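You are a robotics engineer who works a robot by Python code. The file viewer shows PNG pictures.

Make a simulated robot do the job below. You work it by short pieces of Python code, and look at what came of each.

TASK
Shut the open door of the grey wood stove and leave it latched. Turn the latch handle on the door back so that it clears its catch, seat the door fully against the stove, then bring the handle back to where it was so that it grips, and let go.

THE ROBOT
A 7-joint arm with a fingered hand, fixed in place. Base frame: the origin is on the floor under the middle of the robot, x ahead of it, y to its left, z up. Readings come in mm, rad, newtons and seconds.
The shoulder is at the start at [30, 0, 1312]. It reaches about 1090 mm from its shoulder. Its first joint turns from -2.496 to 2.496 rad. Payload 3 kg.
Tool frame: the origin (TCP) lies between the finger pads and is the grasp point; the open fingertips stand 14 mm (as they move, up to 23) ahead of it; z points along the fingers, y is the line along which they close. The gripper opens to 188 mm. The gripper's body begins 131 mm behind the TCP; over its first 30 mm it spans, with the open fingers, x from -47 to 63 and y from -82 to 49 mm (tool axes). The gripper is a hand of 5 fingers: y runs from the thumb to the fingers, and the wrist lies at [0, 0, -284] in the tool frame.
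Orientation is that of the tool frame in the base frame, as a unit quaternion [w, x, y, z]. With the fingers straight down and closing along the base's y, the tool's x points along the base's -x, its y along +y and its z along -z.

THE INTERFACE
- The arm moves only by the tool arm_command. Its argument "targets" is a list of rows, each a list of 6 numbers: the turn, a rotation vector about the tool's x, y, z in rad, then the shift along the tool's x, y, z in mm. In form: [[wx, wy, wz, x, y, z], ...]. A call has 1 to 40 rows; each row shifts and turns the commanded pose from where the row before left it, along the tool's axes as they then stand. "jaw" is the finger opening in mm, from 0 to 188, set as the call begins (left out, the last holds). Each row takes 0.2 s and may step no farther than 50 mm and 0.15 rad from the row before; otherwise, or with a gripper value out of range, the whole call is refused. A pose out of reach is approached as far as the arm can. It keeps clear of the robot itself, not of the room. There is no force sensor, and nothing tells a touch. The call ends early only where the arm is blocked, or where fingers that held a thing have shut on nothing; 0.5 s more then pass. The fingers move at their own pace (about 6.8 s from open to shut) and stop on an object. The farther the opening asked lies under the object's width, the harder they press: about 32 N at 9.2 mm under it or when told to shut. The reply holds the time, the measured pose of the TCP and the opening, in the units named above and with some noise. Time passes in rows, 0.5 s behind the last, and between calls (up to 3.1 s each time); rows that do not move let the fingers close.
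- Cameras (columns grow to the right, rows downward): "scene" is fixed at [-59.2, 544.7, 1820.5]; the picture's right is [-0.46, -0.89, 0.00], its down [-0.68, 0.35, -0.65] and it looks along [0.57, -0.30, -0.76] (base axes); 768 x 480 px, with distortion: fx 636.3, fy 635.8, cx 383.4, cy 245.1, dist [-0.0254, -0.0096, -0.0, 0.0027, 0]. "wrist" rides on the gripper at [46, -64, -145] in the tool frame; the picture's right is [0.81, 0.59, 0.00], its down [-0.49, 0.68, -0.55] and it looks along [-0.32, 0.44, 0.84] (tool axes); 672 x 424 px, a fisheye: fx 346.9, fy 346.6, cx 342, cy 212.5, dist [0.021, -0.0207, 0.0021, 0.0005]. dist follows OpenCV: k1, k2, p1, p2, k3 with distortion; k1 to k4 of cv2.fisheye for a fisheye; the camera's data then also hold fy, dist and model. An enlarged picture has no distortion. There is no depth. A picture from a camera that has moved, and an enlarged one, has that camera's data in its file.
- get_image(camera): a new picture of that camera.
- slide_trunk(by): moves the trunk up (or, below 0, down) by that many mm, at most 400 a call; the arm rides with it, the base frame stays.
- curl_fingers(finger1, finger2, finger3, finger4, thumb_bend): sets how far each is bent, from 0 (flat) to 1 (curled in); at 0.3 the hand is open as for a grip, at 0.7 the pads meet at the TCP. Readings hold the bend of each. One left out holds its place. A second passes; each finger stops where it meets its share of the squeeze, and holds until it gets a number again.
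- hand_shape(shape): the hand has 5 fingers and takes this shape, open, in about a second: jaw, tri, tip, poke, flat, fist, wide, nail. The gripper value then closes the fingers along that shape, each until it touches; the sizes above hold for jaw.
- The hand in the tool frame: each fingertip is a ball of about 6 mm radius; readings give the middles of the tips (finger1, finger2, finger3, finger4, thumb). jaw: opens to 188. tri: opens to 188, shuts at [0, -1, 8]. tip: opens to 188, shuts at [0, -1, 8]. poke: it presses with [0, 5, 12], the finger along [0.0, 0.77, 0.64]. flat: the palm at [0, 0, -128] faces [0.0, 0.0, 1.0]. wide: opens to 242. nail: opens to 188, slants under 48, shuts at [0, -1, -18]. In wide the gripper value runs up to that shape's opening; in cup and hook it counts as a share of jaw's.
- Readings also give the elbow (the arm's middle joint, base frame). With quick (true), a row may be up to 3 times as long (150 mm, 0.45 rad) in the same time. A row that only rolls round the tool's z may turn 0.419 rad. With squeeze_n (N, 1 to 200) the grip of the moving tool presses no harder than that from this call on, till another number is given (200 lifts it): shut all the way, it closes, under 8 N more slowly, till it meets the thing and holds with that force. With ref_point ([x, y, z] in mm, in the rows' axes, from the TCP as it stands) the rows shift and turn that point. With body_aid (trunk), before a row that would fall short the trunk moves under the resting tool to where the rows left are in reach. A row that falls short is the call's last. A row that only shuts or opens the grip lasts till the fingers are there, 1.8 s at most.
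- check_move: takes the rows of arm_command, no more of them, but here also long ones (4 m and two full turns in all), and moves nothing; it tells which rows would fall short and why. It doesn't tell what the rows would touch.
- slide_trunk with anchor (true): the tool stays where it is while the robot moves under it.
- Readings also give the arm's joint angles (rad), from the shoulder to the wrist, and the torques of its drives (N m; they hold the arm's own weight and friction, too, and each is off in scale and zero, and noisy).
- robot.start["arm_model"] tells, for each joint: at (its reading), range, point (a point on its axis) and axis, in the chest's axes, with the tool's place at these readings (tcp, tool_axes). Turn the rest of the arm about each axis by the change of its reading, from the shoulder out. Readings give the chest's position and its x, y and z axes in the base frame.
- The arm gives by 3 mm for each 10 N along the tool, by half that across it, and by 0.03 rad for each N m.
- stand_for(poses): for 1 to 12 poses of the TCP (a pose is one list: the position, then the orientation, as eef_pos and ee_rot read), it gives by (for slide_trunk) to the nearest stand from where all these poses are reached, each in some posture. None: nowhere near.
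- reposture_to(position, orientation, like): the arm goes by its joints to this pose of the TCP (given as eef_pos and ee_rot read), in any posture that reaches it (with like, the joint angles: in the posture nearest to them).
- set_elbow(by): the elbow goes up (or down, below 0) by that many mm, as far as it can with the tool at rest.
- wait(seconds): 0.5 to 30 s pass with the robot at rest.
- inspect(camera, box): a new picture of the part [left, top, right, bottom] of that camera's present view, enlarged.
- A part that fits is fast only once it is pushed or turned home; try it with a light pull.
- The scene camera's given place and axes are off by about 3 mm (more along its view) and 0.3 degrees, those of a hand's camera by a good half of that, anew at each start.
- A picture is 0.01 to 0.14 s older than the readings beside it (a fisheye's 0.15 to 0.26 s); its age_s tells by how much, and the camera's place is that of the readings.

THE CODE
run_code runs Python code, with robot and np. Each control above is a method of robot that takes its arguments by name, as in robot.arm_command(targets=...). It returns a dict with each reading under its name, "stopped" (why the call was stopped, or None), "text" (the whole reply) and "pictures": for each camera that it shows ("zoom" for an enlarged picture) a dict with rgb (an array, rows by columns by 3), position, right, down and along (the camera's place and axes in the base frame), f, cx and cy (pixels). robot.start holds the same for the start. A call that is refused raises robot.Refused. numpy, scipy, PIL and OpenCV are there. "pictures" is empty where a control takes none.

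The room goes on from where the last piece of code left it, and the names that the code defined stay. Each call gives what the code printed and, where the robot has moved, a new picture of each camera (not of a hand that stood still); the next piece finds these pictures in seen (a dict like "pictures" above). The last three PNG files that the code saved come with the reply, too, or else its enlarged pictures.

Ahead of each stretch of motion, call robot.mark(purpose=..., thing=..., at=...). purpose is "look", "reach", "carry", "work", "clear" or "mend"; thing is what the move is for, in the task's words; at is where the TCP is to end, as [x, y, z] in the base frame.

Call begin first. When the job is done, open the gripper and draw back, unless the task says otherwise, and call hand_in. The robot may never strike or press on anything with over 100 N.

Request:
begin()

```text
The code runs in /workdir/runs/start0.
t: 0.0
eef_pos: [460.7, 138.2, 1240.2]
ee_rot: [0.0, 0.0, 1.0, 0.0]
gripper_width: 187.8
shape: jaw
bend: [0.3, 0.3, 0.3, 0.3, 0.3]
fingertips: [[94.9, -30.9, 8.5], [58.7, 81.3, 7.6], [-59.2, 81.8, 7.3], [-94.8, -30.7, 8.3], [0.2, -100.2, 8.4]]
joint angles: [-0.396, 0.19, 0.094, 0.403, -0.195, 0.319, -1.166]
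joint torques: [1.41, -14.05, -1.85, -3.19, -0.11, 0.02, -0.17]
elbow: [325.6, 78.8, 1697.7]
trunk travel left (down, up): [-421.0, 69.0]
chest position: [-1.8, 0.1, 1396.6]
chest axes: [[1.0, 0.0, 0.0], [0.0, 1.0, 0.0], [0.0, 0.0, 1.0]]
at 0 s; pictures: scene, wrist
```

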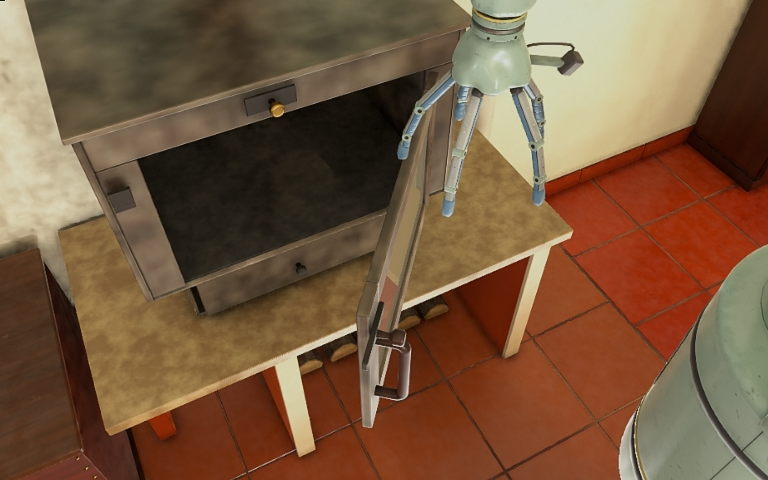

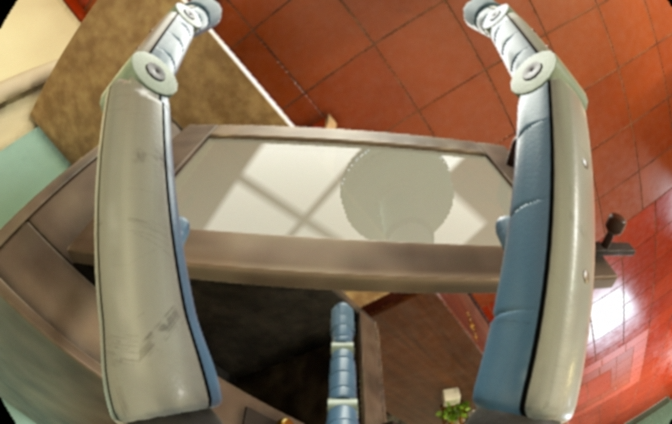

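```python
import json
s=robot.start
for k,v in s.items():
    if k!='pictures': print(k,v)
for c,p in s['pictures'].items():
    print(c,{k:v for k,v in p.items() if k!='rgb'})
from PIL import Image
z1=robot.inspect(camera='scene',box=[320,280,460,440])['pictures']['zoom']
z2=robot.inspect(camera='scene',box=[70,130,230,320])['pictures']['zoom']
z3=robot.inspect(camera='wrist',box=[550,180,672,310])['pictures']['zoom']
for z in (z1,z2,z3): print({k:(v if k!='rgb' else v.shape) for k,v in z.items()})
```

```text
stopped None
text t: 0.0
eef_pos: [460.7, 138.2, 1240.2]
ee_rot: [0.0, 0.0, 1.0, 0.0]
gripper_width: 187.8
shape: jaw
bend: [0.3, 0.3, 0.3, 0.3, 0.3]
fingertips: [[94.9, -30.9, 8.5], [58.7, 81.3, 7.6], [-59.2, 81.8, 7.3], [-94.8, -30.7, 8.3], [0.2, -100.2, 8.4]]
joint angles: [-0.396, 0.19, 0.094, 0.403, -0.195, 0.319, -1.166]
joint torques: [1.41, -14.05, -1.85, -3.19, -0.11, 0.02, -0.17]
elbow: [325.6, 78.8, 1697.7]
trunk travel left (down, up): [-421.0, 69.0]
chest position: [-1.8, 0.1, 1396.6]
chest axes: [[1.0, 0.0, 0.0], [0.0, 1.0, 0.0], [0.0, 0.0, 1.0]]
t 0.0
eef_pos [460.7, 138.2, 1240.2]
ee_rot [0.0, 0.0, 1.0, 0.0]
gripper_width 187.8
shape jaw
bend [0.3, 0.3, 0.3, 0.3, 0.3]
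fingertips [[94.9, -30.9, 8.5], [58.7, 81.3, 7.6], [-59.2, 81.8, 7.3], [-94.8, -30.7, 8.3], [0.2, -100.2, 8.4]]
joint angles [-0.396, 0.19, 0.094, 0.403, -0.195, 0.319, -1.166]
joint torques [1.41, -14.05, -1.85, -3.19, -0.11, 0.02, -0.17]
elbow [325.6, 78.8, 1697.7]
trunk travel left (down, up) [-421.0, 69.0]
chest position [-1.8, 0.1, 1396.6]
chest axes [[1.0, 0.0, 0.0], [0.0, 1.0, 0.0], [0.0, 0.0, 1.0]]
arm_model {'at': [-0.39532, 0.18972, 0.09477, 0.40369, -0.19513, 0.3194, -1.16536], 'range': [[-2.46091, 2.46091], [-0.41888, 0.64577], [-0.62832, 0.62832], [-0.29671, 0.64577], [-2.86234, 2.86234], [-0.68068, 0.68068], [-3.00197, 3.00197]], 'point': [[30.0, 0.0, -85.0], [61.3, 13.0, 115.8], [123.6, 32.9, 217.7], [321.1, 78.5, 299.2], [366.6, 98.1, 264.4], [459.7, 138.1, 125.8], [459.7, 138.1, 65.8]], 'axis': [[0.0, 0.0, -1.0], [-1.1553, 2.7686, 0.0], [1.5547, 0.6488, -1.0779], [-1.1376, 3.7818, 0.6353], [0.7518, 0.3228, -0.575], [-1.1832, 2.7568, 0.0004], [-0.0001, 0.0001, -1.0]], 'slides': [False, False, False, False, False, False, False], 'tcp': [459.6, 138.1, -158.1], 'tool_axes': [[-1.0, 0.0, 0.0001], [0.0, 1.0, 0.0001], [-0.0001, 0.0001, -1.0]]}
scene {'position': array([ -59.2,  544.7, 1820.5]), 'right': array([-0.4625, -0.8866,  0.    ]), 'down': array([-0.6768,  0.353 , -0.646 ]), 'along': array([ 0.5728, -0.2988, -0.7633]), 'f': 636.3, 'cx': 383.4, 'cy': 245.1, 'fy': 635.8, 'dist': array([-0.0254, -0.0096, -0.    ,  0.0027,  0.    ]), 'model': 'radial', 'age_s': 0.024}
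wrist {'position': array([ 413.8,   73.4, 1383.9]), 'right': array([-8.090e-01,  5.878e-01, -6.000e-04]), 'down': array([0.4929, 0.679 , 0.5441]), 'along': array([ 0.3203,  0.4398, -0.839 ]), 'f': 346.9, 'cx': 342.0, 'cy': 212.5, 'fy': 346.6, 'dist': array([ 0.021 , -0.0207,  0.0021,  0.0005]), 'model': 'fisheye', 'age_s': 0.255}
{'position': array([ -59.2,  544.7, 1820.5]), 'right': array([-0.4625, -0.8866,  0.    ]), 'down': array([-0.6768,  0.353 , -0.646 ]), 'along': array([ 0.5728, -0.2988, -0.7633]), 'f': 1900.1, 'cx': 364.7, 'cy': -104.4, 'age_s': 0.024, 'rgb': (480, 768, 3)}
{'position': array([ -59.2,  544.7, 1820.5]), 'right': array([-0.4625, -0.8866,  0.    ]), 'down': array([-0.6768,  0.353 , -0.646 ]), 'along': array([ 0.5728, -0.2988, -0.7633]), 'f': 1590.0, 'cx': 972.5, 'cy': 290.7, 'age_s': 0.024, 'rgb': (480, 768, 3)}
{'position': array([ 413.8,   73.4, 1383.9]), 'right': array([-8.090e-01,  5.878e-01, -6.000e-04]), 'down': array([0.4929, 0.679 , 0.5441]), 'along': array([ 0.3203,  0.4398, -0.839 ]), 'f': 865.9, 'cx': -590.1, 'cy': 208.7, 'age_s': 0.255, 'rgb': (672, 672, 3)}
at 0 s; pictures: 002_zoom.png, 003_zoom.png, 004_zoom.png
```

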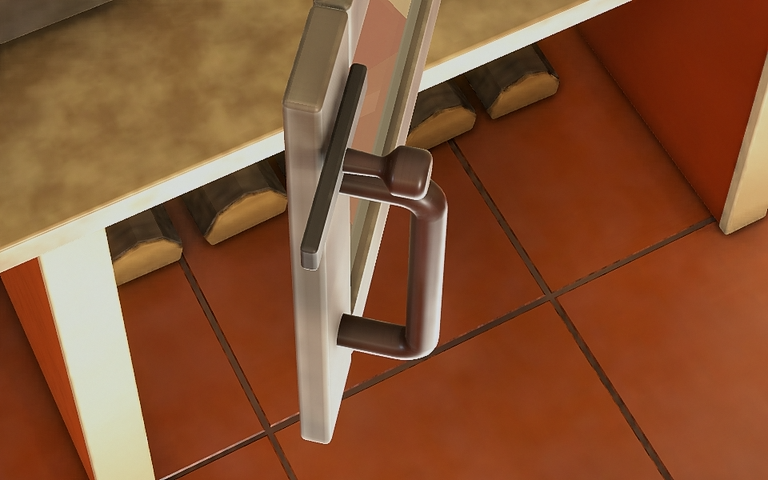

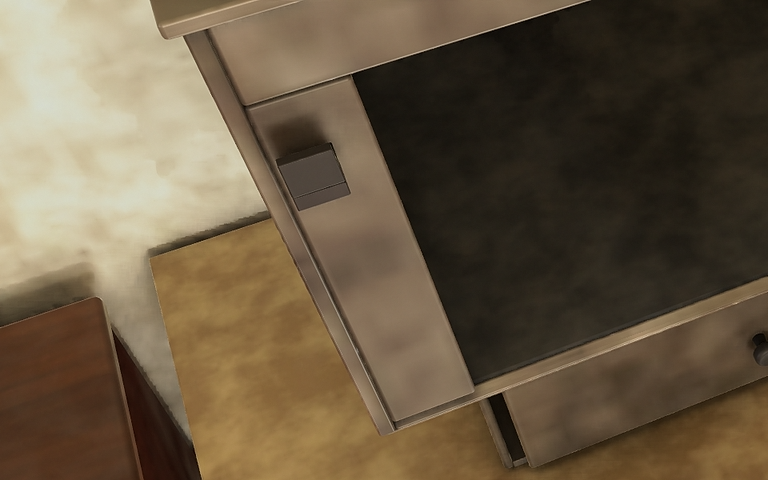

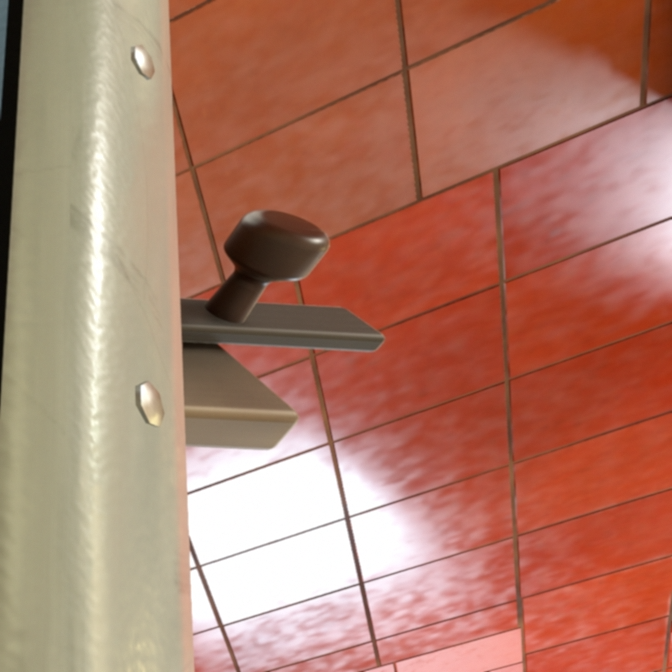

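```python
z4=robot.inspect(camera='scene',box=[345,290,425,380])['pictures']['zoom']
z5=robot.inspect(camera='scene',box=[85,170,155,225])['pictures']['zoom']
z6=robot.inspect(camera='scene',box=[380,40,500,240])['pictures']['zoom']
for z in (z4,z5,z6): print({k:(v if k!='rgb' else v.shape) for k,v in z.items()})
```

```text
{'position': array([ -59.2,  544.7, 1820.5]), 'right': array([-0.4625, -0.8866,  0.    ]), 'down': array([-0.6768,  0.353 , -0.646 ]), 'along': array([ 0.5728, -0.2988, -0.7633]), 'f': 3382.6, 'cx': 375.7, 'cy': -239.0, 'age_s': 0.024, 'rgb': (480, 768, 3)}
{'position': array([ -59.2,  544.7, 1820.5]), 'right': array([-0.4625, -0.8866,  0.    ]), 'down': array([-0.6768,  0.353 , -0.646 ]), 'along': array([ 0.5728, -0.2988, -0.7633]), 'f': 5492.2, 'cx': 2677.4, 'cy': 654.8, 'age_s': 0.024, 'rgb': (480, 768, 3)}
{'position': array([ -59.2,  544.7, 1820.5]), 'right': array([-0.4625, -0.8866,  0.    ]), 'down': array([-0.6768,  0.353 , -0.646 ]), 'along': array([ 0.5728, -0.2988, -0.7633]), 'f': 1521.3, 'cx': 248.8, 'cy': 492.1, 'age_s': 0.024, 'rgb': (480, 768, 3)}
at 0 s; pictures: 005_zoom.png, 006_zoom.png, 007_zoom.png
```

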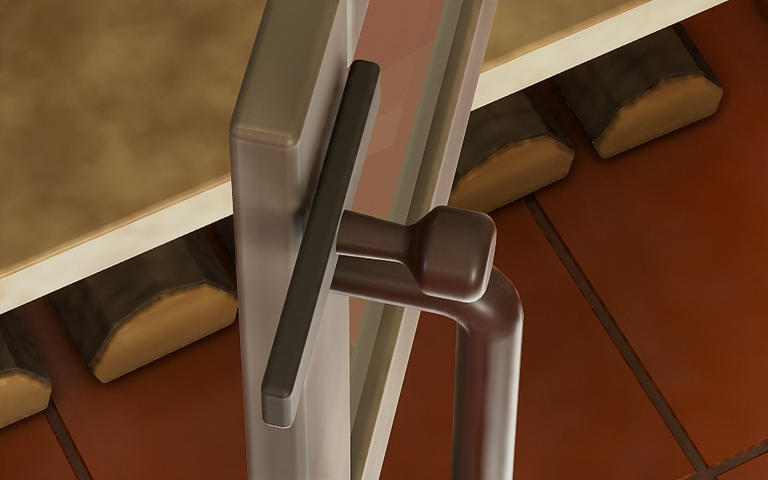

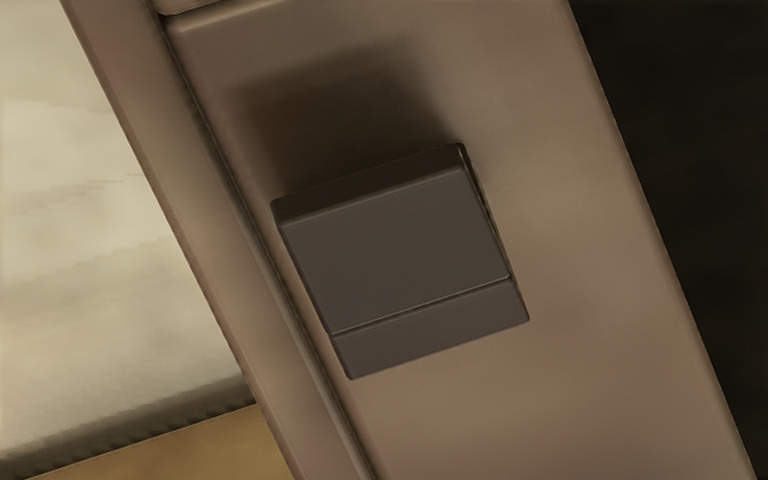

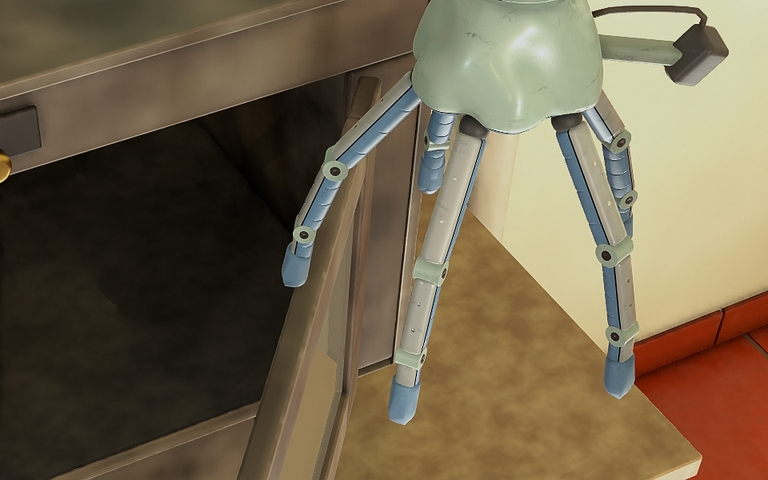

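```python
import cv2
from scipy.spatial.transform import Rotation as Rot
np.set_printoptions(precision=3,suppress=True)
def ray(p,uv):
    u,v=uv
    fy=p.get('fy',p['f'])
    if 'dist' in p:
        K=np.array([[p['f'],0,p['cx']],[0,fy,p['cy']],[0,0,1]])
        pt=np.array([[[u,v]]],float)
        if p['model']=='fisheye': x,y=cv2.fisheye.undistortPoints(pt,K,np.array(p['dist']))[0,0]
        else: x,y=cv2.undistortPoints(pt,K,np.array(p['dist']))[0,0]
    else: x,y=(u-p['cx'])/p['f'],(v-p['cy'])/fy
    d=x*np.array(p['right'])+y*np.array(p['down'])+np.array(p['along'])
    return np.array(p['position'],float),d/np.linalg.norm(d)
def proj(p,P):
    P=np.atleast_2d(P)-p['position']
    c=np.stack([P@p['right'],P@p['down'],P@p['along']],1)
    fy=p.get('fy',p['f'])
    K=np.array([[p['f'],0,p['cx']],[0,fy,p['cy']],[0,0,1]])
    if 'dist' in p:
        if p['model']=='fisheye': return cv2.fisheye.projectPoints(c[:,None,:],np.zeros(3),np.zeros(3),K,np.array(p['dist']))[0][:,0]
        return cv2.projectPoints(c,np.zeros(3),np.zeros(3),K,np.array(p['dist']))[0][:,0]
    return np.stack([c[:,0]/c[:,2]*p['f']+p['cx'],c[:,1]/c[:,2]*fy+p['cy']],1)
def tri(*obs):
    A=np.zeros((3,3));b=np.zeros(3);rs=[]
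    for p,uv in obs:
        o,d=ray(p,uv);M=np.eye(3)-np.outer(d,d);A+=M;b+=M@o;rs.append((o,M))
    X=np.linalg.solve(A,b)
    return X,[round(float(np.linalg.norm(M@(X-o))),1) for o,M in rs]
def hit(p,uv,P0,n):
    o,d=ray(p,uv);n=np.array(n,float)
    return o+d*((np.array(P0)-o)@n)/(d@n)
def atz(p,uv,z): return hit(p,uv,[0,0,z],[0,0,1])
S0=s['pictures']['scene'];W0=s['pictures']['wrist']
print('top outer',tri((z4,(299,143)),(z3,(297,415))))
print('top inner',tri((z4,(231,130)),(z3,(278,447))))
print('tip top outer',tri((z4,(292,397)),(z3,(383,338))))
print('tip top inner',tri((z4,(262,390)),(z3,(376,350))))
print('tip bot outer',tri((z4,(291,427)),(z3,(345,308))))
print('knob',tri((z4,(455,253)),(z3,(277,246))))
w1=robot.inspect(camera='wrist',box=[0,110,240,330])['pictures']['zoom']
w2=robot.inspect(camera='wrist',box=[220,270,480,424])['pictures']['zoom']
w3=robot.inspect(camera='wrist',box=[440,100,672,320])['pictures']['zoom']
```

```text
top outer (array([ 314.99 ,  370.43 , 1207.188]), [2.4, 2.4])
top inner (array([ 322.777,  381.783, 1208.287]), [1.0, 1.0])
tip top outer (array([ 273.914,  393.552, 1180.269]), [2.6, 2.6])
tip top inner (array([ 277.149,  398.141, 1180.827]), [1.5, 1.5])
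tip bot outer (array([ 273.802,  393.558, 1166.743]), [1.9, 1.9])
knob (array([ 292.113,  343.402, 1174.192]), [2.0, 2.0])
at 0 s; pictures: 008_zoom.png, 009_zoom.png, 010_zoom.png
```

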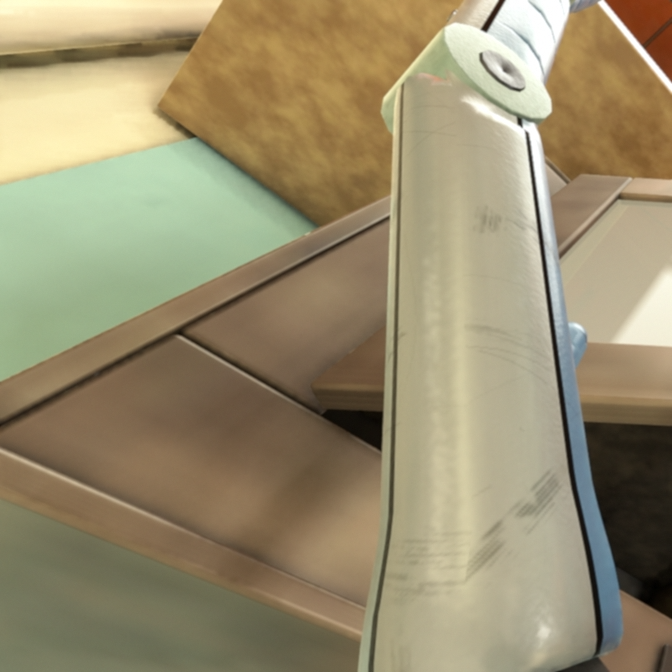

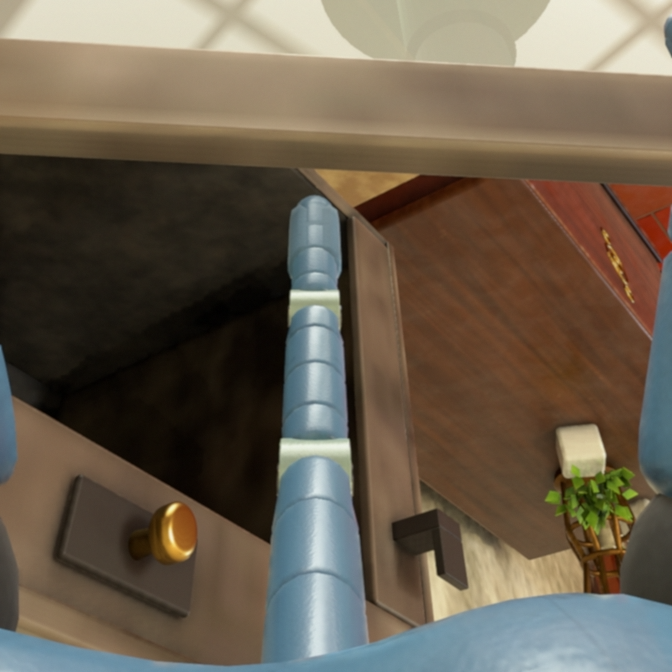

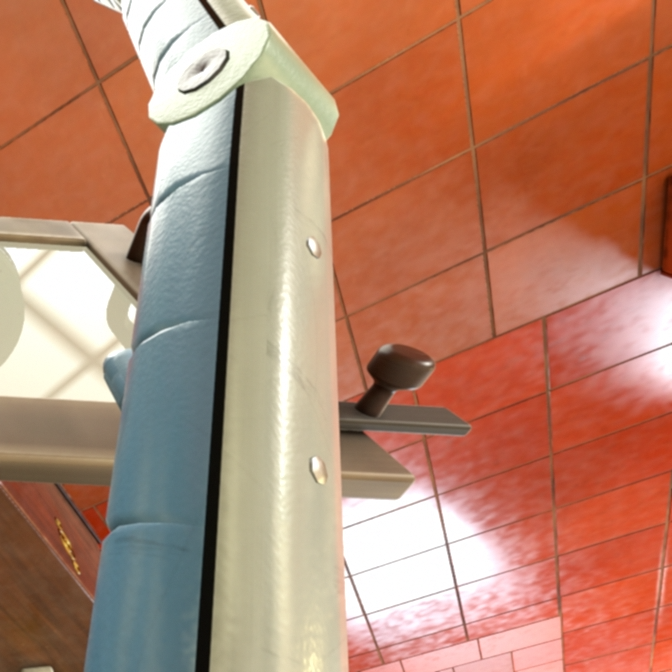

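```python
w4=robot.inspect(camera='wrist',box=[350,375,410,424])['pictures']['zoom']
w5=robot.inspect(camera='wrist',box=[50,225,120,290])['pictures']['zoom']
z7=robot.inspect(camera='scene',box=[405,50,465,110])['pictures']['zoom']
```

```text
at 0 s; pictures: 011_zoom.png, 012_zoom.png, 013_zoom.png
```

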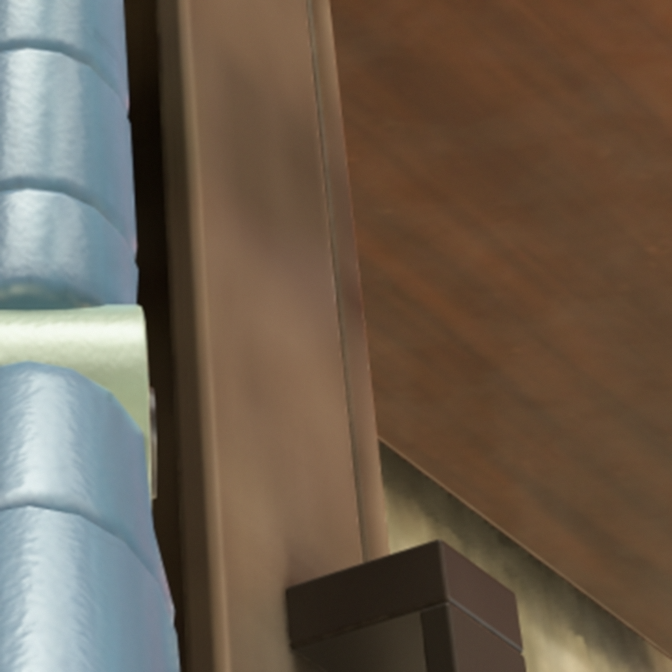

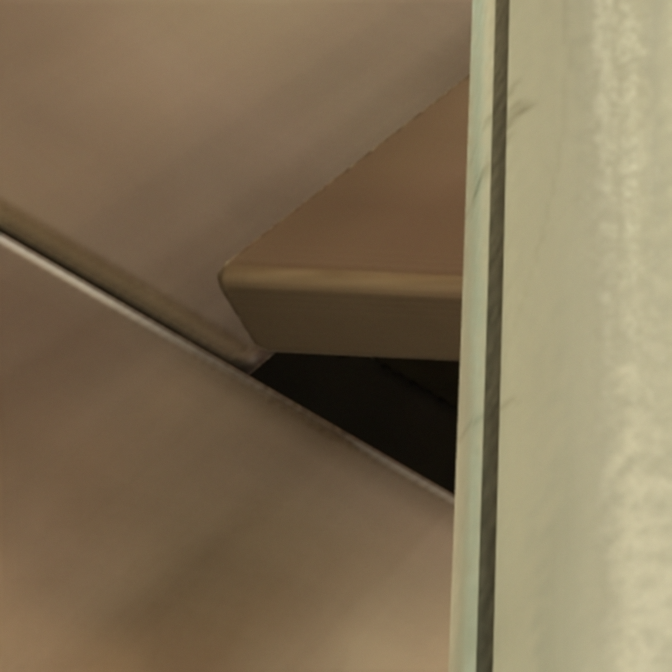

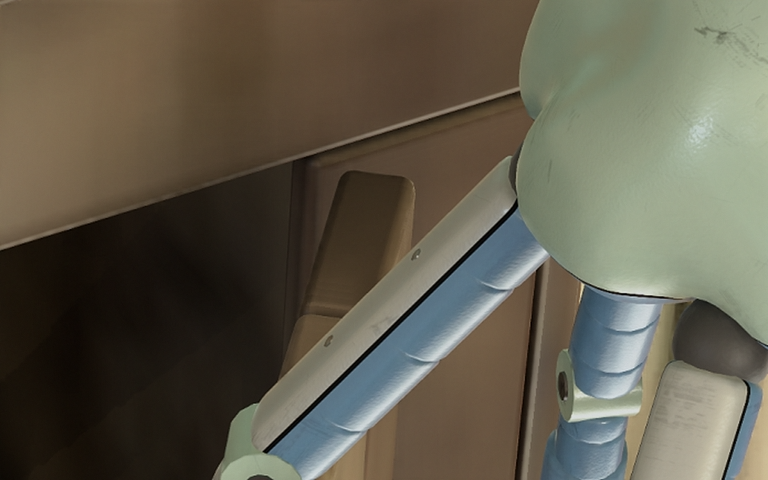

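```python
print('hinge top outer',tri((z7,(414,178)),(w5,(220,272))))
print('hinge top inner',tri((z7,(344,170)),(w5,(260,349))))
print('opening top right',tri((z7,(305,156)),(w5,(250,372))))
# catch: front-bottom right(-y) corner, front-bottom-left, top-front right, top-front left
print('catch bot front R',tri((z5,(529,320)),(w4,(440,541))))
print('catch bot front L',tri((z5,(350,380)),(w4,(516,594))))
print('catch mid front R',tri((z5,(511,277)),(w4,(446,601))))
print('catch mid front L',tri((z5,(331,336)),(w4,(522,652))))
print('catch top front R',tri((z5,(467,163)),(w2,(444,574))))
print('catch top front L',tri((z5,(280,224)),(w2,(468,587))))
print('catch top back R',tri((z5,(461,142)),(w2,(437,574))))
print('post top left',tri((z2,(246,106)),(w2,(424,625))))
print('post bot left',tri((z2,(394,421)),(w2,(386,245))))
print('post bot right',tri((z2,(474,391)),(w2,(353,217))))
print('brass',tri((S0,(277,110)),(w2,(176,533))))
print('right post top',tri((S0,(452,62)),(w1,(180,333))))
for uv in [(352,62),(379,66),(292,397),(262,390)]: print(uv,atz(z4,uv,1180.5))
for uv in [(345,210),(335,256),(410,226),(440,206),(495,220),(476,303),(422,291),(490,258),(340,233)]: print(uv,atz(z4,uv,1174))
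```

```text
hinge top outer (array([ 676.966,   59.888, 1216.723]), [0.5, 0.5])
hinge top inner (array([ 688.241,   69.653, 1215.277]), [0.1, 0.1])
opening top right (array([ 701.664,   70.827, 1210.65 ]), [0.3, 0.3])
catch bot front R (array([ 672.21 ,  569.082, 1154.251]), [0.2, 0.2])
catch bot front L (array([ 672.12 ,  598.701, 1154.033]), [0.3, 0.3])
catch mid front R (array([ 672.417,  569.008, 1164.489]), [0.0, 0.0])
catch mid front L (array([ 672.532,  598.482, 1164.132]), [0.3, 0.3])
catch top front R (array([ 672.597,  568.282, 1190.646]), [0.1, 0.1])
catch top front L (array([ 672.661,  598.26 , 1189.68 ]), [0.6, 0.6])
catch top back R (array([ 677.725,  568.053, 1190.128]), [0.5, 0.5])
post top left (array([ 711.591,  603.346, 1202.551]), [2.4, 2.4])
post bot left (array([711.047, 603.804, 901.93 ]), [1.0, 1.0])
post bot right (array([710.37 , 546.467, 905.146]), [0.8, 0.8])
brass (array([ 677.458,  335.969, 1240.632]), [0.1, 0.1])
right post top (array([ 710.729,   12.749, 1203.419]), [1.1, 1.1])
(352, 62) [ 343.003  341.05  1180.5  ]
(379, 66) [ 339.13   336.051 1180.5  ]
(292, 397) [ 271.369  392.44  1180.5  ]
(262, 390) [ 275.855  397.377 1180.5  ]
(345, 210) [ 311.744  358.987 1174.   ]
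(335, 256) [ 302.039  366.482 1174.   ]
(410, 226) [ 301.242  347.994 1174.   ]
(440, 206) [ 302.788  339.525 1174.   ]
(495, 220) [ 293.809  330.327 1174.   ]
(476, 303) [ 276.906  344.422 1174.   ]
(422, 291) [ 285.113  353.539 1174.   ]
(490, 258) [ 285.612  336.115 1174.   ]
(340, 233) [ 306.866  362.754 1174.   ]
at 0 s; pictures: none, as the robot has not moved
```

```python
def Rq(q): return Rot.from_quat([q[1],q[2],q[3],q[0]]).as_matrix()
def qR(R):
    q=Rot.from_matrix(R).as_quat(); return [float(q[3]),float(q[0]),float(q[1]),float(q[2])]
def tips(r): return np.array(r['eef_pos'])+np.array(r['fingertips'])@Rq(r['ee_rot']).T
def draw(p,pts,name,lines=[],sc=1):
    im=cv2.resize(np.ascontiguousarray(p['rgb']),None,fx=sc,fy=sc,interpolation=cv2.INTER_CUBIC)
    if len(pts):
        for u,v in proj(p,pts): cv2.drawMarker(im,(int(round((u+.5)*sc-.5)),int(round((v+.5)*sc-.5))),(255,0,255),cv2.MARKER_CROSS,10,1)
    for L in lines:
        L=np.array(L);Q=np.concatenate([np.linspace(a,b,12) for a,b in zip(L[:-1],L[1:])])
        cv2.polylines(im,[np.round((proj(p,Q)+.5)*sc-.5).astype(np.int32)],False,(0,255,0),1)
    Image.fromarray(im).save(name)
z8=robot.inspect(camera='scene',box=[385,110,565,230])['pictures']['zoom']
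draw(z8,tips(s),'a.png',sc=2)
draw(W0,tips(s),'b.png',sc=2)
print(proj(z8,tips(s)))
```

```text
[[607.681 350.11 ]
 [253.527 392.436]
 [ 76.569 172.932]
 [299.84   22.588]
 [608.405 115.709]]
at 0 s; pictures: a.png, b.png
```

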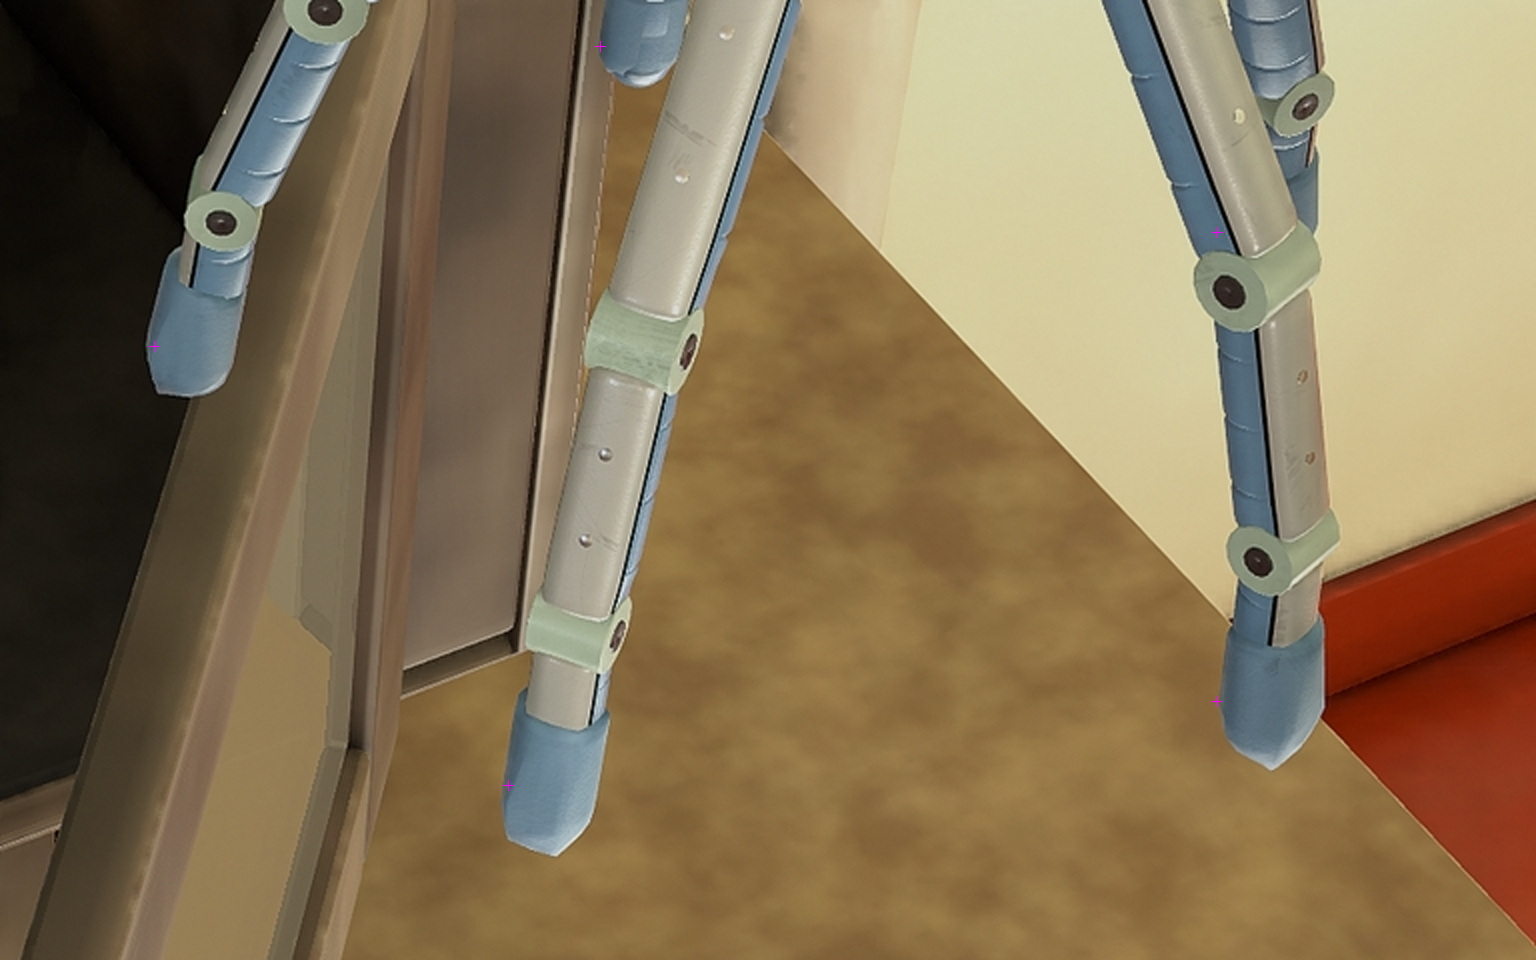

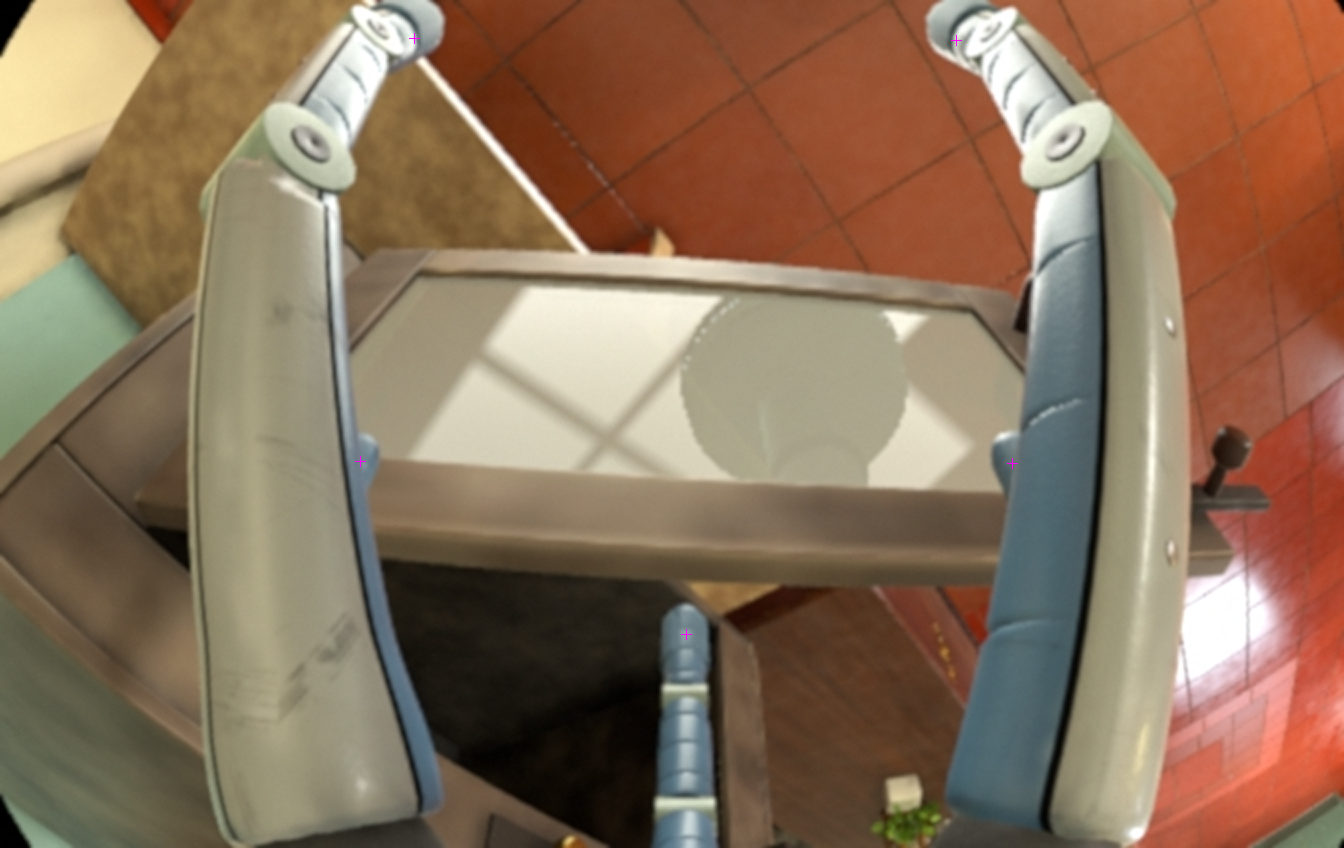

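```python
from scipy.optimize import least_squares
def corr(p,c):
    # c: rot vec (cam axes), shift (cam axes)
    B=np.stack([p['right'],p['down'],p['along']],1).astype(float)
    B2=B@Rot.from_rotvec(c[:3]).as_matrix()
    q=dict(p);q['right'],q['down'],q['along']=B2.T;q['position']=np.array(p['position'])+B@c[3:]
    return q
names='xf yaw ztop zbot yL yR yLi hx hy th W t zt zb lt ln0 ln1 lz1 lz0 cx cyR cyL cz0 cz1 cz2 ku kn'.split()
x0=dict(xf=711,yaw=0,ztop=1203,zbot=903,yL=603,yR=13,yLi=546,hx=700,hy=66,th=0.87,W=490,t=15,zt=1203,zb=905,lt=535,ln0=20,ln1=26,lz1=1178,lz0=1164,cx=39,cyR=569,cyL=599,cz0=1154,cz1=1164,cz2=1190,ku=490,kn=55)
def geo(m):
    F=lambda y,z,o=0:np.array([m['xf']+m['yaw']*(y-300)-o,y+m['yaw']*o,z])
    u=np.array([-np.sin(m['th']),np.cos(m['th']),0]);n=np.array([-np.cos(m['th']),-np.sin(m['th']),0])
    D=lambda a,b,z:np.array([m['hx'],m['hy'],z])+a*u+b*n
    return F,D
def obsl(m):
    F,D=geo(m)
    return [
 (D(m['W'],m['t'],m['zt']),[(z4,(299,143)),(z3,(297,415))]),
 (D(m['W'],0,m['zt']),[(z4,(231,130)),(z3,(278,447))]),
 (D(m['W'],m['t'],m['zb']),[(z1,(331,444))]),
 (D(m['W'],0,m['zb']),[(z1,(302,439))]),
 (D(0,m['t'],m['zb']),[(w1,(581,174))]),
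 (D(0,m['t'],m['zt']),[(z7,(414,178)),(w5,(220,272))]),
 (D(0,0,m['zt']),[(z7,(344,170)),(w5,(260,349))]),
 (D(m['lt'],m['ln1'],m['lz1']),[(z4,(292,397)),(z3,(383,338))]),
 (D(m['lt'],m['ln0'],m['lz1']),[(z4,(262,390)),(z3,(376,350))]),
 (D(m['lt'],m['ln1'],m['lz0']),[(z4,(291,427)),(z3,(345,308))]),
 (D(m['ku'],m['kn'],(m['lz0']+m['lz1'])/2),[(z4,(455,253)),(z3,(277,246))]),
 (F(m['cyR'],m['cz0'],m['cx']),[(z5,(529,320)),(w4,(440,541))]),
 (F(m['cyL'],m['cz0'],m['cx']),[(z5,(350,380)),(w4,(516,594))]),
 (F(m['cyR'],m['cz1'],m['cx']),[(z5,(511,277)),(w4,(446,601))]),
 (F(m['cyL'],m['cz1'],m['cx']),[(z5,(331,336)),(w4,(522,652))]),
 (F(m['cyR'],m['cz0'],0),[(w4,(287,591))]),
 (F(m['cyR'],m['cz2'],m['cx']),[(z5,(467,163)),(w2,(444,574))]),
 (F(m['cyL'],m['cz2'],m['cx']),[(z5,(280,224)),(w2,(468,587))]),
 (F(m['yL'],m['ztop']),[(z2,(246,106)),(w2,(424,625))]),
 (F(m['yL'],m['zbot']),[(z2,(394,421)),(w2,(386,245))]),
 (F(m['yLi'],m['zbot']),[(z2,(474,391)),(w2,(353,217))]),
 (F(m['yLi'],m['ztop']),[(z2,(352,74))]),
 (F(m['yR'],m['ztop']),[(w1,(180,333))]),
 (F(m['yR'],m['zbot']),[(z8,(257,316))]),
 ]
isS=lambda p:abs(p['position'][2]-1820.5)<.1 and abs(p['position'][0]+59.2)<.1
tipobs=[(tips(s)[i],z8,np.array(uv)/2) for i,uv in enumerate([(1272,728),(551,815),(191,360),(641,50)])]
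def mm(p,X,uv):
    o,d=ray(p,uv);e=(X-o)-d*((X-o)@d)
    a=np.cross(d,p['down']);a/=np.linalg.norm(a);b=np.cross(d,a)
    return np.array([e@a,e@b])
def res(x):
    cs,cw=x[:6],x[6:12];m=dict(zip(names,x[12:]))
    r=[cs[:3]/0.005,cs[3:]/np.array([3,3,5]),cw[:3]/0.004,cw[3:]/2]
    for X,ob in obsl(m):
        for p,uv in ob: r.append(mm(corr(p,cs if isS(p) else cw),X,uv)/0.7)
    for X,p,uv in tipobs: r.append(mm(corr(p,cs),X,uv)/np.array([1,2]))
    return np.concatenate(r)
f=least_squares(res,np.r_[np.zeros(12),[x0[k] for k in names]],x_scale='jac',loss='soft_l1')
cs,cw=f.x[:6],f.x[6:12];m=dict(zip(names,f.x[12:]))
sd=np.sqrt(np.diag(np.linalg.inv(f.jac.T@f.jac)))
print(cs*[57.3,57.3,57.3,1,1,1],cw*[57.3,57.3,57.3,1,1,1]);print({k:(round(float(v),3),round(float(e),3)) for (k,v),e in zip(m.items(),sd[12:])});print(f.fun)
```

```text
[ 0.051 -0.069 -0.276 -4.697 -2.369  9.005] [-0.067 -0.012  0.009 -0.487  2.134  0.148]
{'xf': (711.939, 3.666), 'yaw': (0.001, 0.004), 'ztop': (1205.837, 2.706), 'zbot': (906.131, 5.118), 'yL': (604.866, 3.407), 'yR': (13.847, 2.665), 'yLi': (547.573, 3.01), 'hx': (700.149, 3.451), 'hy': (71.342, 2.11), 'th': (0.874, 0.003), 'W': (486.634, 4.131), 't': (14.193, 0.561), 'zt': (1209.886, 2.499), 'zb': (909.984, 5.319), 'lt': (531.935, 4.577), 'ln0': (17.233, 0.899), 'ln1': (22.841, 0.762), 'lz1': (1183.045, 2.535), 'lz0': (1169.362, 2.626), 'cx': (38.026, 0.858), 'cyR': (571.013, 3.084), 'cyL': (600.25, 3.305), 'cz0': (1155.218, 2.899), 'cz1': (1165.419, 2.832), 'cz2': (1191.091, 2.672), 'ku': (485.9, 4.267), 'kn': (49.168, 0.89)}
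[ 0.177 -0.242 -0.964 -1.566 -0.79   1.801 -0.292 -0.054  0.038 -0.244
  1.067  0.074  0.305  0.327 -1.474  0.362 -0.831  0.062  1.826 -1.116
  0.572 -0.606 -0.516 -0.006  0.703 -0.032  0.119 -0.613  0.573 -0.134
 -0.275 -0.331 -0.643 -0.321  0.66   0.495 -0.87   0.535 -0.619 -0.062
  0.682 -0.359  0.028 -0.143 -0.214 -0.183 -0.14  -0.327  0.362 -0.055
 -0.06   0.305  0.066  0.41  -0.092  0.628  0.585  0.027  0.019  0.297
 -0.3    0.672  0.142  0.36  -0.099  0.019  2.766 -0.03   0.792 -0.302
 -0.991  1.329  0.376  0.19  -0.266 -0.463 -0.416 -0.278 -0.101 -4.772
 -0.648 -0.075 -0.084 -3.229 -1.032 -0.087 -0.29   2.153  1.414 -0.655
 -0.366  0.449  0.221  0.545  0.948  0.544  0.208  0.889 -0.083  0.201
 -0.212 -0.514]
at 0 s; pictures: none, as the robot has not moved
```

```python
F,D=geo(m)
u0=np.array([-np.sin(m['th']),np.cos(m['th']),0]);n0=np.array([-np.cos(m['th']),-np.sin(m['th']),0]);H=np.array([m['hx'],m['hy'],0])
loc=lambda X:np.array([(X-H)@u0,(X-H)@n0,X[2]])
c1=corr(z1,cs);c4=corr(z4,cs)
for uv in [(342,183),(341,329)]: print('leg',loc(hit(c1,uv,D(0,m['t'],0),n0)),[loc(hit(c1,uv,D(a,0,0),u0)) for a in (455,465,475)])
for uv in [(430,197),(423,344)]: print('corner',[loc(hit(c1,uv,D(a,0,0),u0)) for a in (455,465,475)])
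zc=(m['lz0']+m['lz1'])/2
for uv in [(352,60),(379,64)]: print('bar end',loc(atz(c4,uv,m['lz1'])))
for uv in [(345,210),(335,256),(410,226),(440,206),(495,220),(476,303),(422,291),(490,258),(340,233)]: print(uv,loc(atz(c4,uv,zc)))
def frame(th,tilt,roll,yaw=0):
    a=th+yaw
    z=np.array([np.cos(a)*np.cos(tilt),np.sin(a)*np.cos(tilt),-np.sin(tilt)])
    y=np.array([-np.sin(a),np.cos(a),0]);x=np.cross(y,z)
    return np.stack([x,y,z],1)@Rot.from_rotvec([0,0,roll]).as_matrix()
def knob(th,dz=0,back=0):
    return H+m['ku']*np.array([-np.sin(th),np.cos(th),0])+(m['kn']+back)*np.array([-np.cos(th),-np.sin(th),0])+[0,0,zc+dz]
for tilt in (0,15,30,45,60):
  for yaw in (0,-20):
    ps=[list(map(float,knob(th)))+qR(frame(th,np.radians(tilt),0,np.radians(yaw))) for th in (m['th'],0.45,0)]
    r=robot.stand_for(poses=ps);print(tilt,yaw,r['text'])
```

```text
leg [ 454.461   14.193 1106.375] [array([ 455.   ,   14.324, 1107.274]), array([ 465.   ,   16.762, 1123.941]), array([ 475.   ,   19.2  , 1140.608])]
leg [460.334  14.193 983.538] [array([455.   ,  12.875, 972.962]), array([465.   ,  15.346, 992.792]), array([ 475.   ,   17.818, 1012.621])]
corner [array([ 455.   ,   53.1  , 1109.767]), array([ 465.   ,   54.624, 1126.376]), array([ 475.   ,   56.149, 1142.984])]
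corner [array([455.   ,  53.563, 974.828]), array([465.   ,  55.077, 994.614]), array([ 475.   ,   56.591, 1014.399])]
bar end [ 444.763   16.395 1183.045]
bar end [ 444.494   22.64  1183.045]
(345, 210) [ 480.099   22.853 1176.204]
(335, 256) [ 492.222   23.381 1176.204]
(410, 226) [ 481.006   37.855 1176.204]
(440, 206) [ 474.423   43.267 1176.204]
(495, 220) [ 475.327   55.943 1176.204]
(476, 303) [ 497.11    56.076 1176.204]
(422, 291) [ 496.736   43.953 1176.204]
(490, 258) [ 485.221   56.799 1176.204]
(340, 233) [ 486.192   23.119 1176.204]
0 0 by: None
0 -20 by: None
15 0 by: None
15 -20 by: None
30 0 by: None
30 -20 by: None
45 0 by: None
45 -20 by: None
60 0 by: None
60 -20 by: None
at 0 s; pictures: scene, wrist
```

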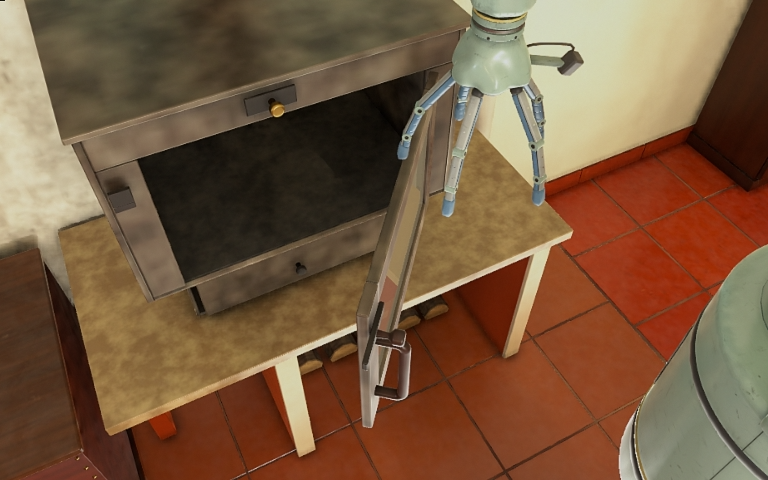

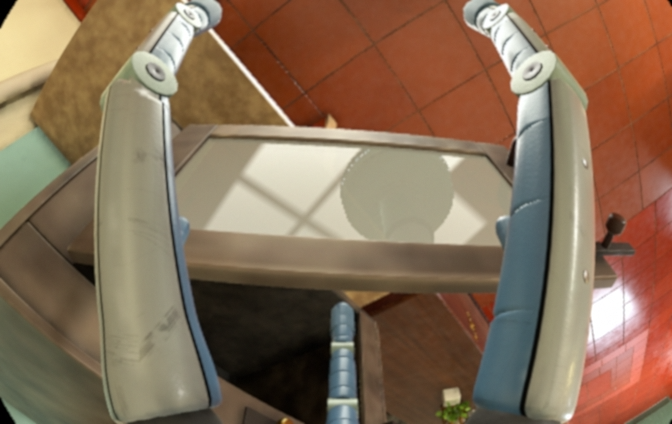

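```python
am=s['arm_model'];AT=np.array(am['at']);RG=np.array(am['range']);PT=np.array(am['point']);AX=np.array(am['axis'])
def rod(v): return cv2.Rodrigues(np.asarray(v,float))[0]
def fk(q,ch=np.array(s['chest position']),pts=False):
    R=np.eye(3);t=np.zeros(3);P=[]
    for i in range(7):
        P.append(R@PT[i]+t+ch)
        Ri=rod(AX[i]*(q[i]-AT[i]));t=R@(PT[i]-Ri@PT[i])+t;R=R@Ri
    p=R@np.array(am['tcp'])+t+ch;Rt=R@np.array(am['tool_axes']).T
    return (p,Rt,np.array(P)) if pts else (p,Rt)
print(fk(s['joint angles'],pts=True))
print(fk(np.zeros(7),pts=True))
def ik(p,R,q0,dz=0,mar=0.0):
    ch=np.array(s['chest position'])+[0,0,dz]
    def r(q):
        a,b=fk(q,ch);return np.r_[a-p,300*Rot.from_matrix(R.T@b).as_rotvec(),0.3*(q-q0)]
    lo,hi=RG[:,0]+mar,RG[:,1]-mar
    f=least_squares(r,np.clip(q0,lo+1e-4,hi-1e-4),bounds=(lo,hi),max_nfev=60)
    return f.x,np.linalg.norm(f.fun[:6])
import time;t0=time.time()
for dz in (0,-200,-400):
  print('dz',dz)
  for tilt in (0,20,40,60,75,90):
    out=[];q=np.array(s['joint angles'])
    for th in np.radians([0,10,20,30,40,50]):
        q,e=ik(knob(th),frame(th,np.radians(tilt),0),q,dz);out.append(round(e))
    print(tilt,out,q)
print(time.time()-t0)
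```

```text
(array([ 459.111,  138.702, 1238.603]), array([[-1.   , -0.002,  0.003],
       [-0.002,  1.   , -0.   ],
       [-0.003, -0.   , -1.   ]]), array([[  28.2  ,    0.1  , 1311.6  ],
       [  59.491,   13.121, 1512.4  ],
       [ 121.857,   33.097, 1614.245],
       [ 319.31 ,   79.119, 1695.621],
       [ 364.87 ,   98.742, 1660.913],
       [ 458.247,  138.747, 1522.501],
       [ 458.451,  138.738, 1462.502]]))
(array([ 241.791,   -5.652, 2319.962]), array([[ 0., -1.,  0.],
       [ 1.,  0., -0.],
       [ 0.,  0.,  1.]]), array([[  28.2  ,    0.1  , 1311.6  ],
       [  62.092,    0.044, 1512.4  ],
       [  62.063,   -5.583, 1633.351],
       [ 186.467,   -5.724, 1812.938],
       [ 186.483,   -5.671, 1873.481],
       [ 241.667,   -5.679, 2036.062],
       [ 241.686,   -5.696, 2096.062]]))
dz 0
0 [120, 54, 0, 0, 0, 0] [-0.874  0.595 -0.598  0.563 -1.726  0.657  2.262]
20 [98, 27, 0, 0, 0, 24] [-1.17   0.567 -0.628  0.646 -1.722  0.497  2.625]
40 [98, 27, 0, 0, 0, 79] [-1.129  0.38  -0.01   0.646 -2.862  0.476  1.719]
60 [121, 56, 0, 0, 0, 0] [-1.008  0.258 -0.318  0.582 -0.225 -0.168 -0.643]
75 [149, 90, 28, 0, 0, 0] [-0.973  0.218  0.016  0.51  -0.237  0.064 -1.265]
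90 [184, 130, 73, 14, 0, 0] [-0.946  0.236  0.028  0.418 -0.063  0.254 -1.489]
dz -200
0 [64, 0, 0, 0, 34, 81] [-1.355  0.553 -0.628  0.646 -1.218  0.506  2.595]
20 [60, 0, 0, 0, 63, 142] [-1.152 -0.007  0.561  0.646 -2.26   0.386  0.1  ]
40 [79, 10, 0, 0, 0, 16] [-0.973  0.042 -0.043  0.646  0.07  -0.134 -1.497]
60 [116, 55, 0, 0, 0, 0] [-1.022  0.006  0.033  0.572 -0.407  0.113 -1.09 ]
75 [151, 95, 37, 0, 0, 0] [-0.983  0.033  0.066  0.482 -0.201  0.287 -1.378]
90 [190, 138, 84, 27, 0, 0] [-0.949  0.091  0.029  0.386 -0.058  0.441 -1.496]
dz -400
0 [55, 0, 0, 22, 106, 186] [-0.812  0.411 -0.628 -0.297 -1.453  0.681 -1.303]
20 [73, 3, 0, 0, 0, 1] [-1.01  -0.156 -0.076  0.646  0.093 -0.061 -1.511]
40 [109, 46, 0, 0, 0, 0] [-1.128 -0.168  0.091  0.549 -0.613  0.223 -0.968]
60 [155, 100, 44, 0, 0, 0] [-1.064 -0.101  0.091  0.421 -0.288  0.417 -1.351]
75 [194, 143, 91, 39, 0, 0] [-1.007 -0.025  0.049  0.318 -0.132  0.561 -1.474]
90 [234, 188, 139, 91, 49, 14] [-0.946  0.049  0.013  0.23  -0.03   0.681 -1.516]
4.517702579498291
at 0 s; pictures: none, as the robot has not moved
```

```python
for th in (0,m['th']):
  print('TH',th)
  for dz in (-100,-200,-300,-400):
    print('dz',dz)
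    for tilt in (0,10,20,30,40):
        out=[]
        for yaw in ((10,15,20,25,30,40) if th==0 else (-20,-10,0,10,20,30)):
            q,e=ik(knob(th,0,-5),frame(th,np.radians(tilt),0,np.radians(yaw)),np.array([-.8,.1,0,.45,0,-.1,-1.5]),dz,0.01);out.append(round(e))
        print('  ',tilt,out,q)
```

```text
TH 0
dz -100
   0 [63, 51, 41, 32, 24, 16] [-0.781  0.531  0.03   0.038  0.124 -0.053 -1.691]
   10 [53, 41, 30, 20, 13, 3] [-0.809  0.503  0.064  0.046  0.296  0.018 -1.877]
   20 [51, 40, 30, 21, 14, 1] [-0.782  0.478  0.012  0.037 -0.17   0.114 -1.393]
   30 [63, 55, 48, 42, 37, 12] [-0.773  0.45   0.014  0.038 -0.078  0.194 -1.488]
   40 [85, 80, 76, 72, 70, 31] [-0.769  0.429  0.015  0.037 -0.05   0.262 -1.516]
dz -200
   0 [38, 25, 13, 3, 0, 0] [-0.832  0.411  0.07   0.158  0.006 -0.099 -1.623]
   10 [34, 21, 9, 0, 0, 0] [-0.869  0.369  0.105  0.177 -0.018 -0.025 -1.648]
   20 [44, 34, 25, 18, 12, 0] [-0.88   0.353  0.1    0.15  -0.157  0.085 -1.508]
   30 [66, 59, 53, 48, 45, 4] [-0.772  0.39   0.014  0.038 -0.067  0.256 -1.508]
   40 [94, 90, 87, 39, 34, 29] [-0.769  0.373  0.015  0.037 -0.049  0.317 -1.526]
dz -300
   0 [26, 13, 0, 0, 0, 0] [-0.82   0.32   0.07   0.21   0.029 -0.079 -1.678]
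   10 [35, 23, 13, 4, 0, 0] [-0.947  0.293  0.187  0.189  0.029  0.026 -1.839]
   20 [56, 47, 39, 33, 29, 0] [-0.792  0.295  0.025  0.147 -0.145  0.149 -1.451]
   30 [83, 77, 73, 69, 18, 12] [-0.771  0.333  0.014  0.038 -0.062  0.308 -1.522]
   40 [71, 63, 56, 50, 45, 41] [-0.769  0.319  0.014  0.038 -0.05   0.361 -1.533]
dz -400
   0 [34, 21, 10, 0, 0, 0] [-0.875  0.26   0.123  0.2    0.062 -0.008 -1.808]
   10 [54, 43, 34, 27, 21, 0] [-0.83   0.253  0.05   0.163 -0.228  0.112 -1.416]
   20 [80, 72, 66, 20, 13, 6] [-0.774  0.297  0.013  0.038 -0.075  0.289 -1.519]
   30 [69, 59, 51, 44, 39, 34] [-0.772  0.282  0.013  0.038 -0.061  0.345 -1.532]
   40 [92, 85, 78, 72, 68, 64] [-0.77   0.271  0.014  0.038 -0.052  0.392 -1.539]
TH 0.8742550259631638
dz -100
   0 [0, 0, 0, 0, 0, 0] [-0.47   0.45  -0.137  0.561 -0.725 -0.654 -1.822]
   10 [0, 0, 0, 0, 0, 0] [-0.533  0.383  0.137  0.605 -1.039 -0.504 -2.015]
   20 [0, 14, 21, 18, 5, 0] [-0.531  0.315  0.232  0.628 -1.016 -0.379 -2.051]
   30 [9, 26, 34, 31, 17, 0] [-0.506  0.24   0.443  0.632 -0.944 -0.178 -2.269]
   40 [0, 14, 22, 18, 6, 0] [-0.598  0.188  0.34   0.622 -0.725 -0.137 -2.143]
dz -200
   0 [15, 31, 37, 35, 23, 3] [-0.512  0.353 -0.125  0.636 -0.75  -0.671 -1.792]
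   10 [26, 48, 60, 55, 37, 12] [-0.478  0.294 -0.618  0.636  0.07  -0.671 -0.867]
   20 [39, 61, 74, 68, 46, 28] [-0.418  0.14   0.618  0.636 -1.069 -0.046 -2.218]
   30 [21, 41, 51, 46, 30, 6] [-0.38   0.118  0.571  0.636 -0.457 -0.013 -2.735]
   40 [0, 13, 20, 17, 5, 0] [-0.588  0.046  0.381  0.624 -0.754 -0.006 -1.943]
dz -300
   0 [44, 68, 84, 78, 54, 31] [-0.467  0.222 -0.366  0.636 -0.443 -0.671 -1.161]
   10 [54, 70, 85, 78, 57, 31] [-0.451  0.16  -0.618  0.636 -0.205 -0.65  -0.652]
   20 [25, 45, 55, 50, 34, 12] [-0.295  0.033  0.618  0.636 -0.288  0.046 -2.792]
   30 [0, 14, 21, 18, 6, 0] [-0.444 -0.037  0.539  0.617 -0.645  0.086 -2.148]
   40 [0, 0, 0, 0, 0, 0] [-0.589 -0.064  0.436  0.574 -0.464  0.158 -2.126]
dz -400
   0 [42, 61, 71, 66, 50, 24] [-0.444  0.075 -0.618  0.636 -0.186 -0.658 -0.441]
   10 [19, 32, 39, 36, 22, 15] [-0.486  0.017 -0.618  0.636 -0.435 -0.606 -0.365]
   20 [0, 0, 5, 3, 0, 0] [-0.565 -0.032 -0.541  0.636 -0.748 -0.529 -0.369]
   30 [0, 0, 0, 0, 0, 0] [-0.541 -0.129  0.51   0.544 -0.398  0.217 -2.171]
   40 [0, 0, 0, 0, 0, 0] [-0.698 -0.13   0.389  0.495 -0.294  0.291 -2.123]
at 0 s; pictures: none, as the robot has not moved
```

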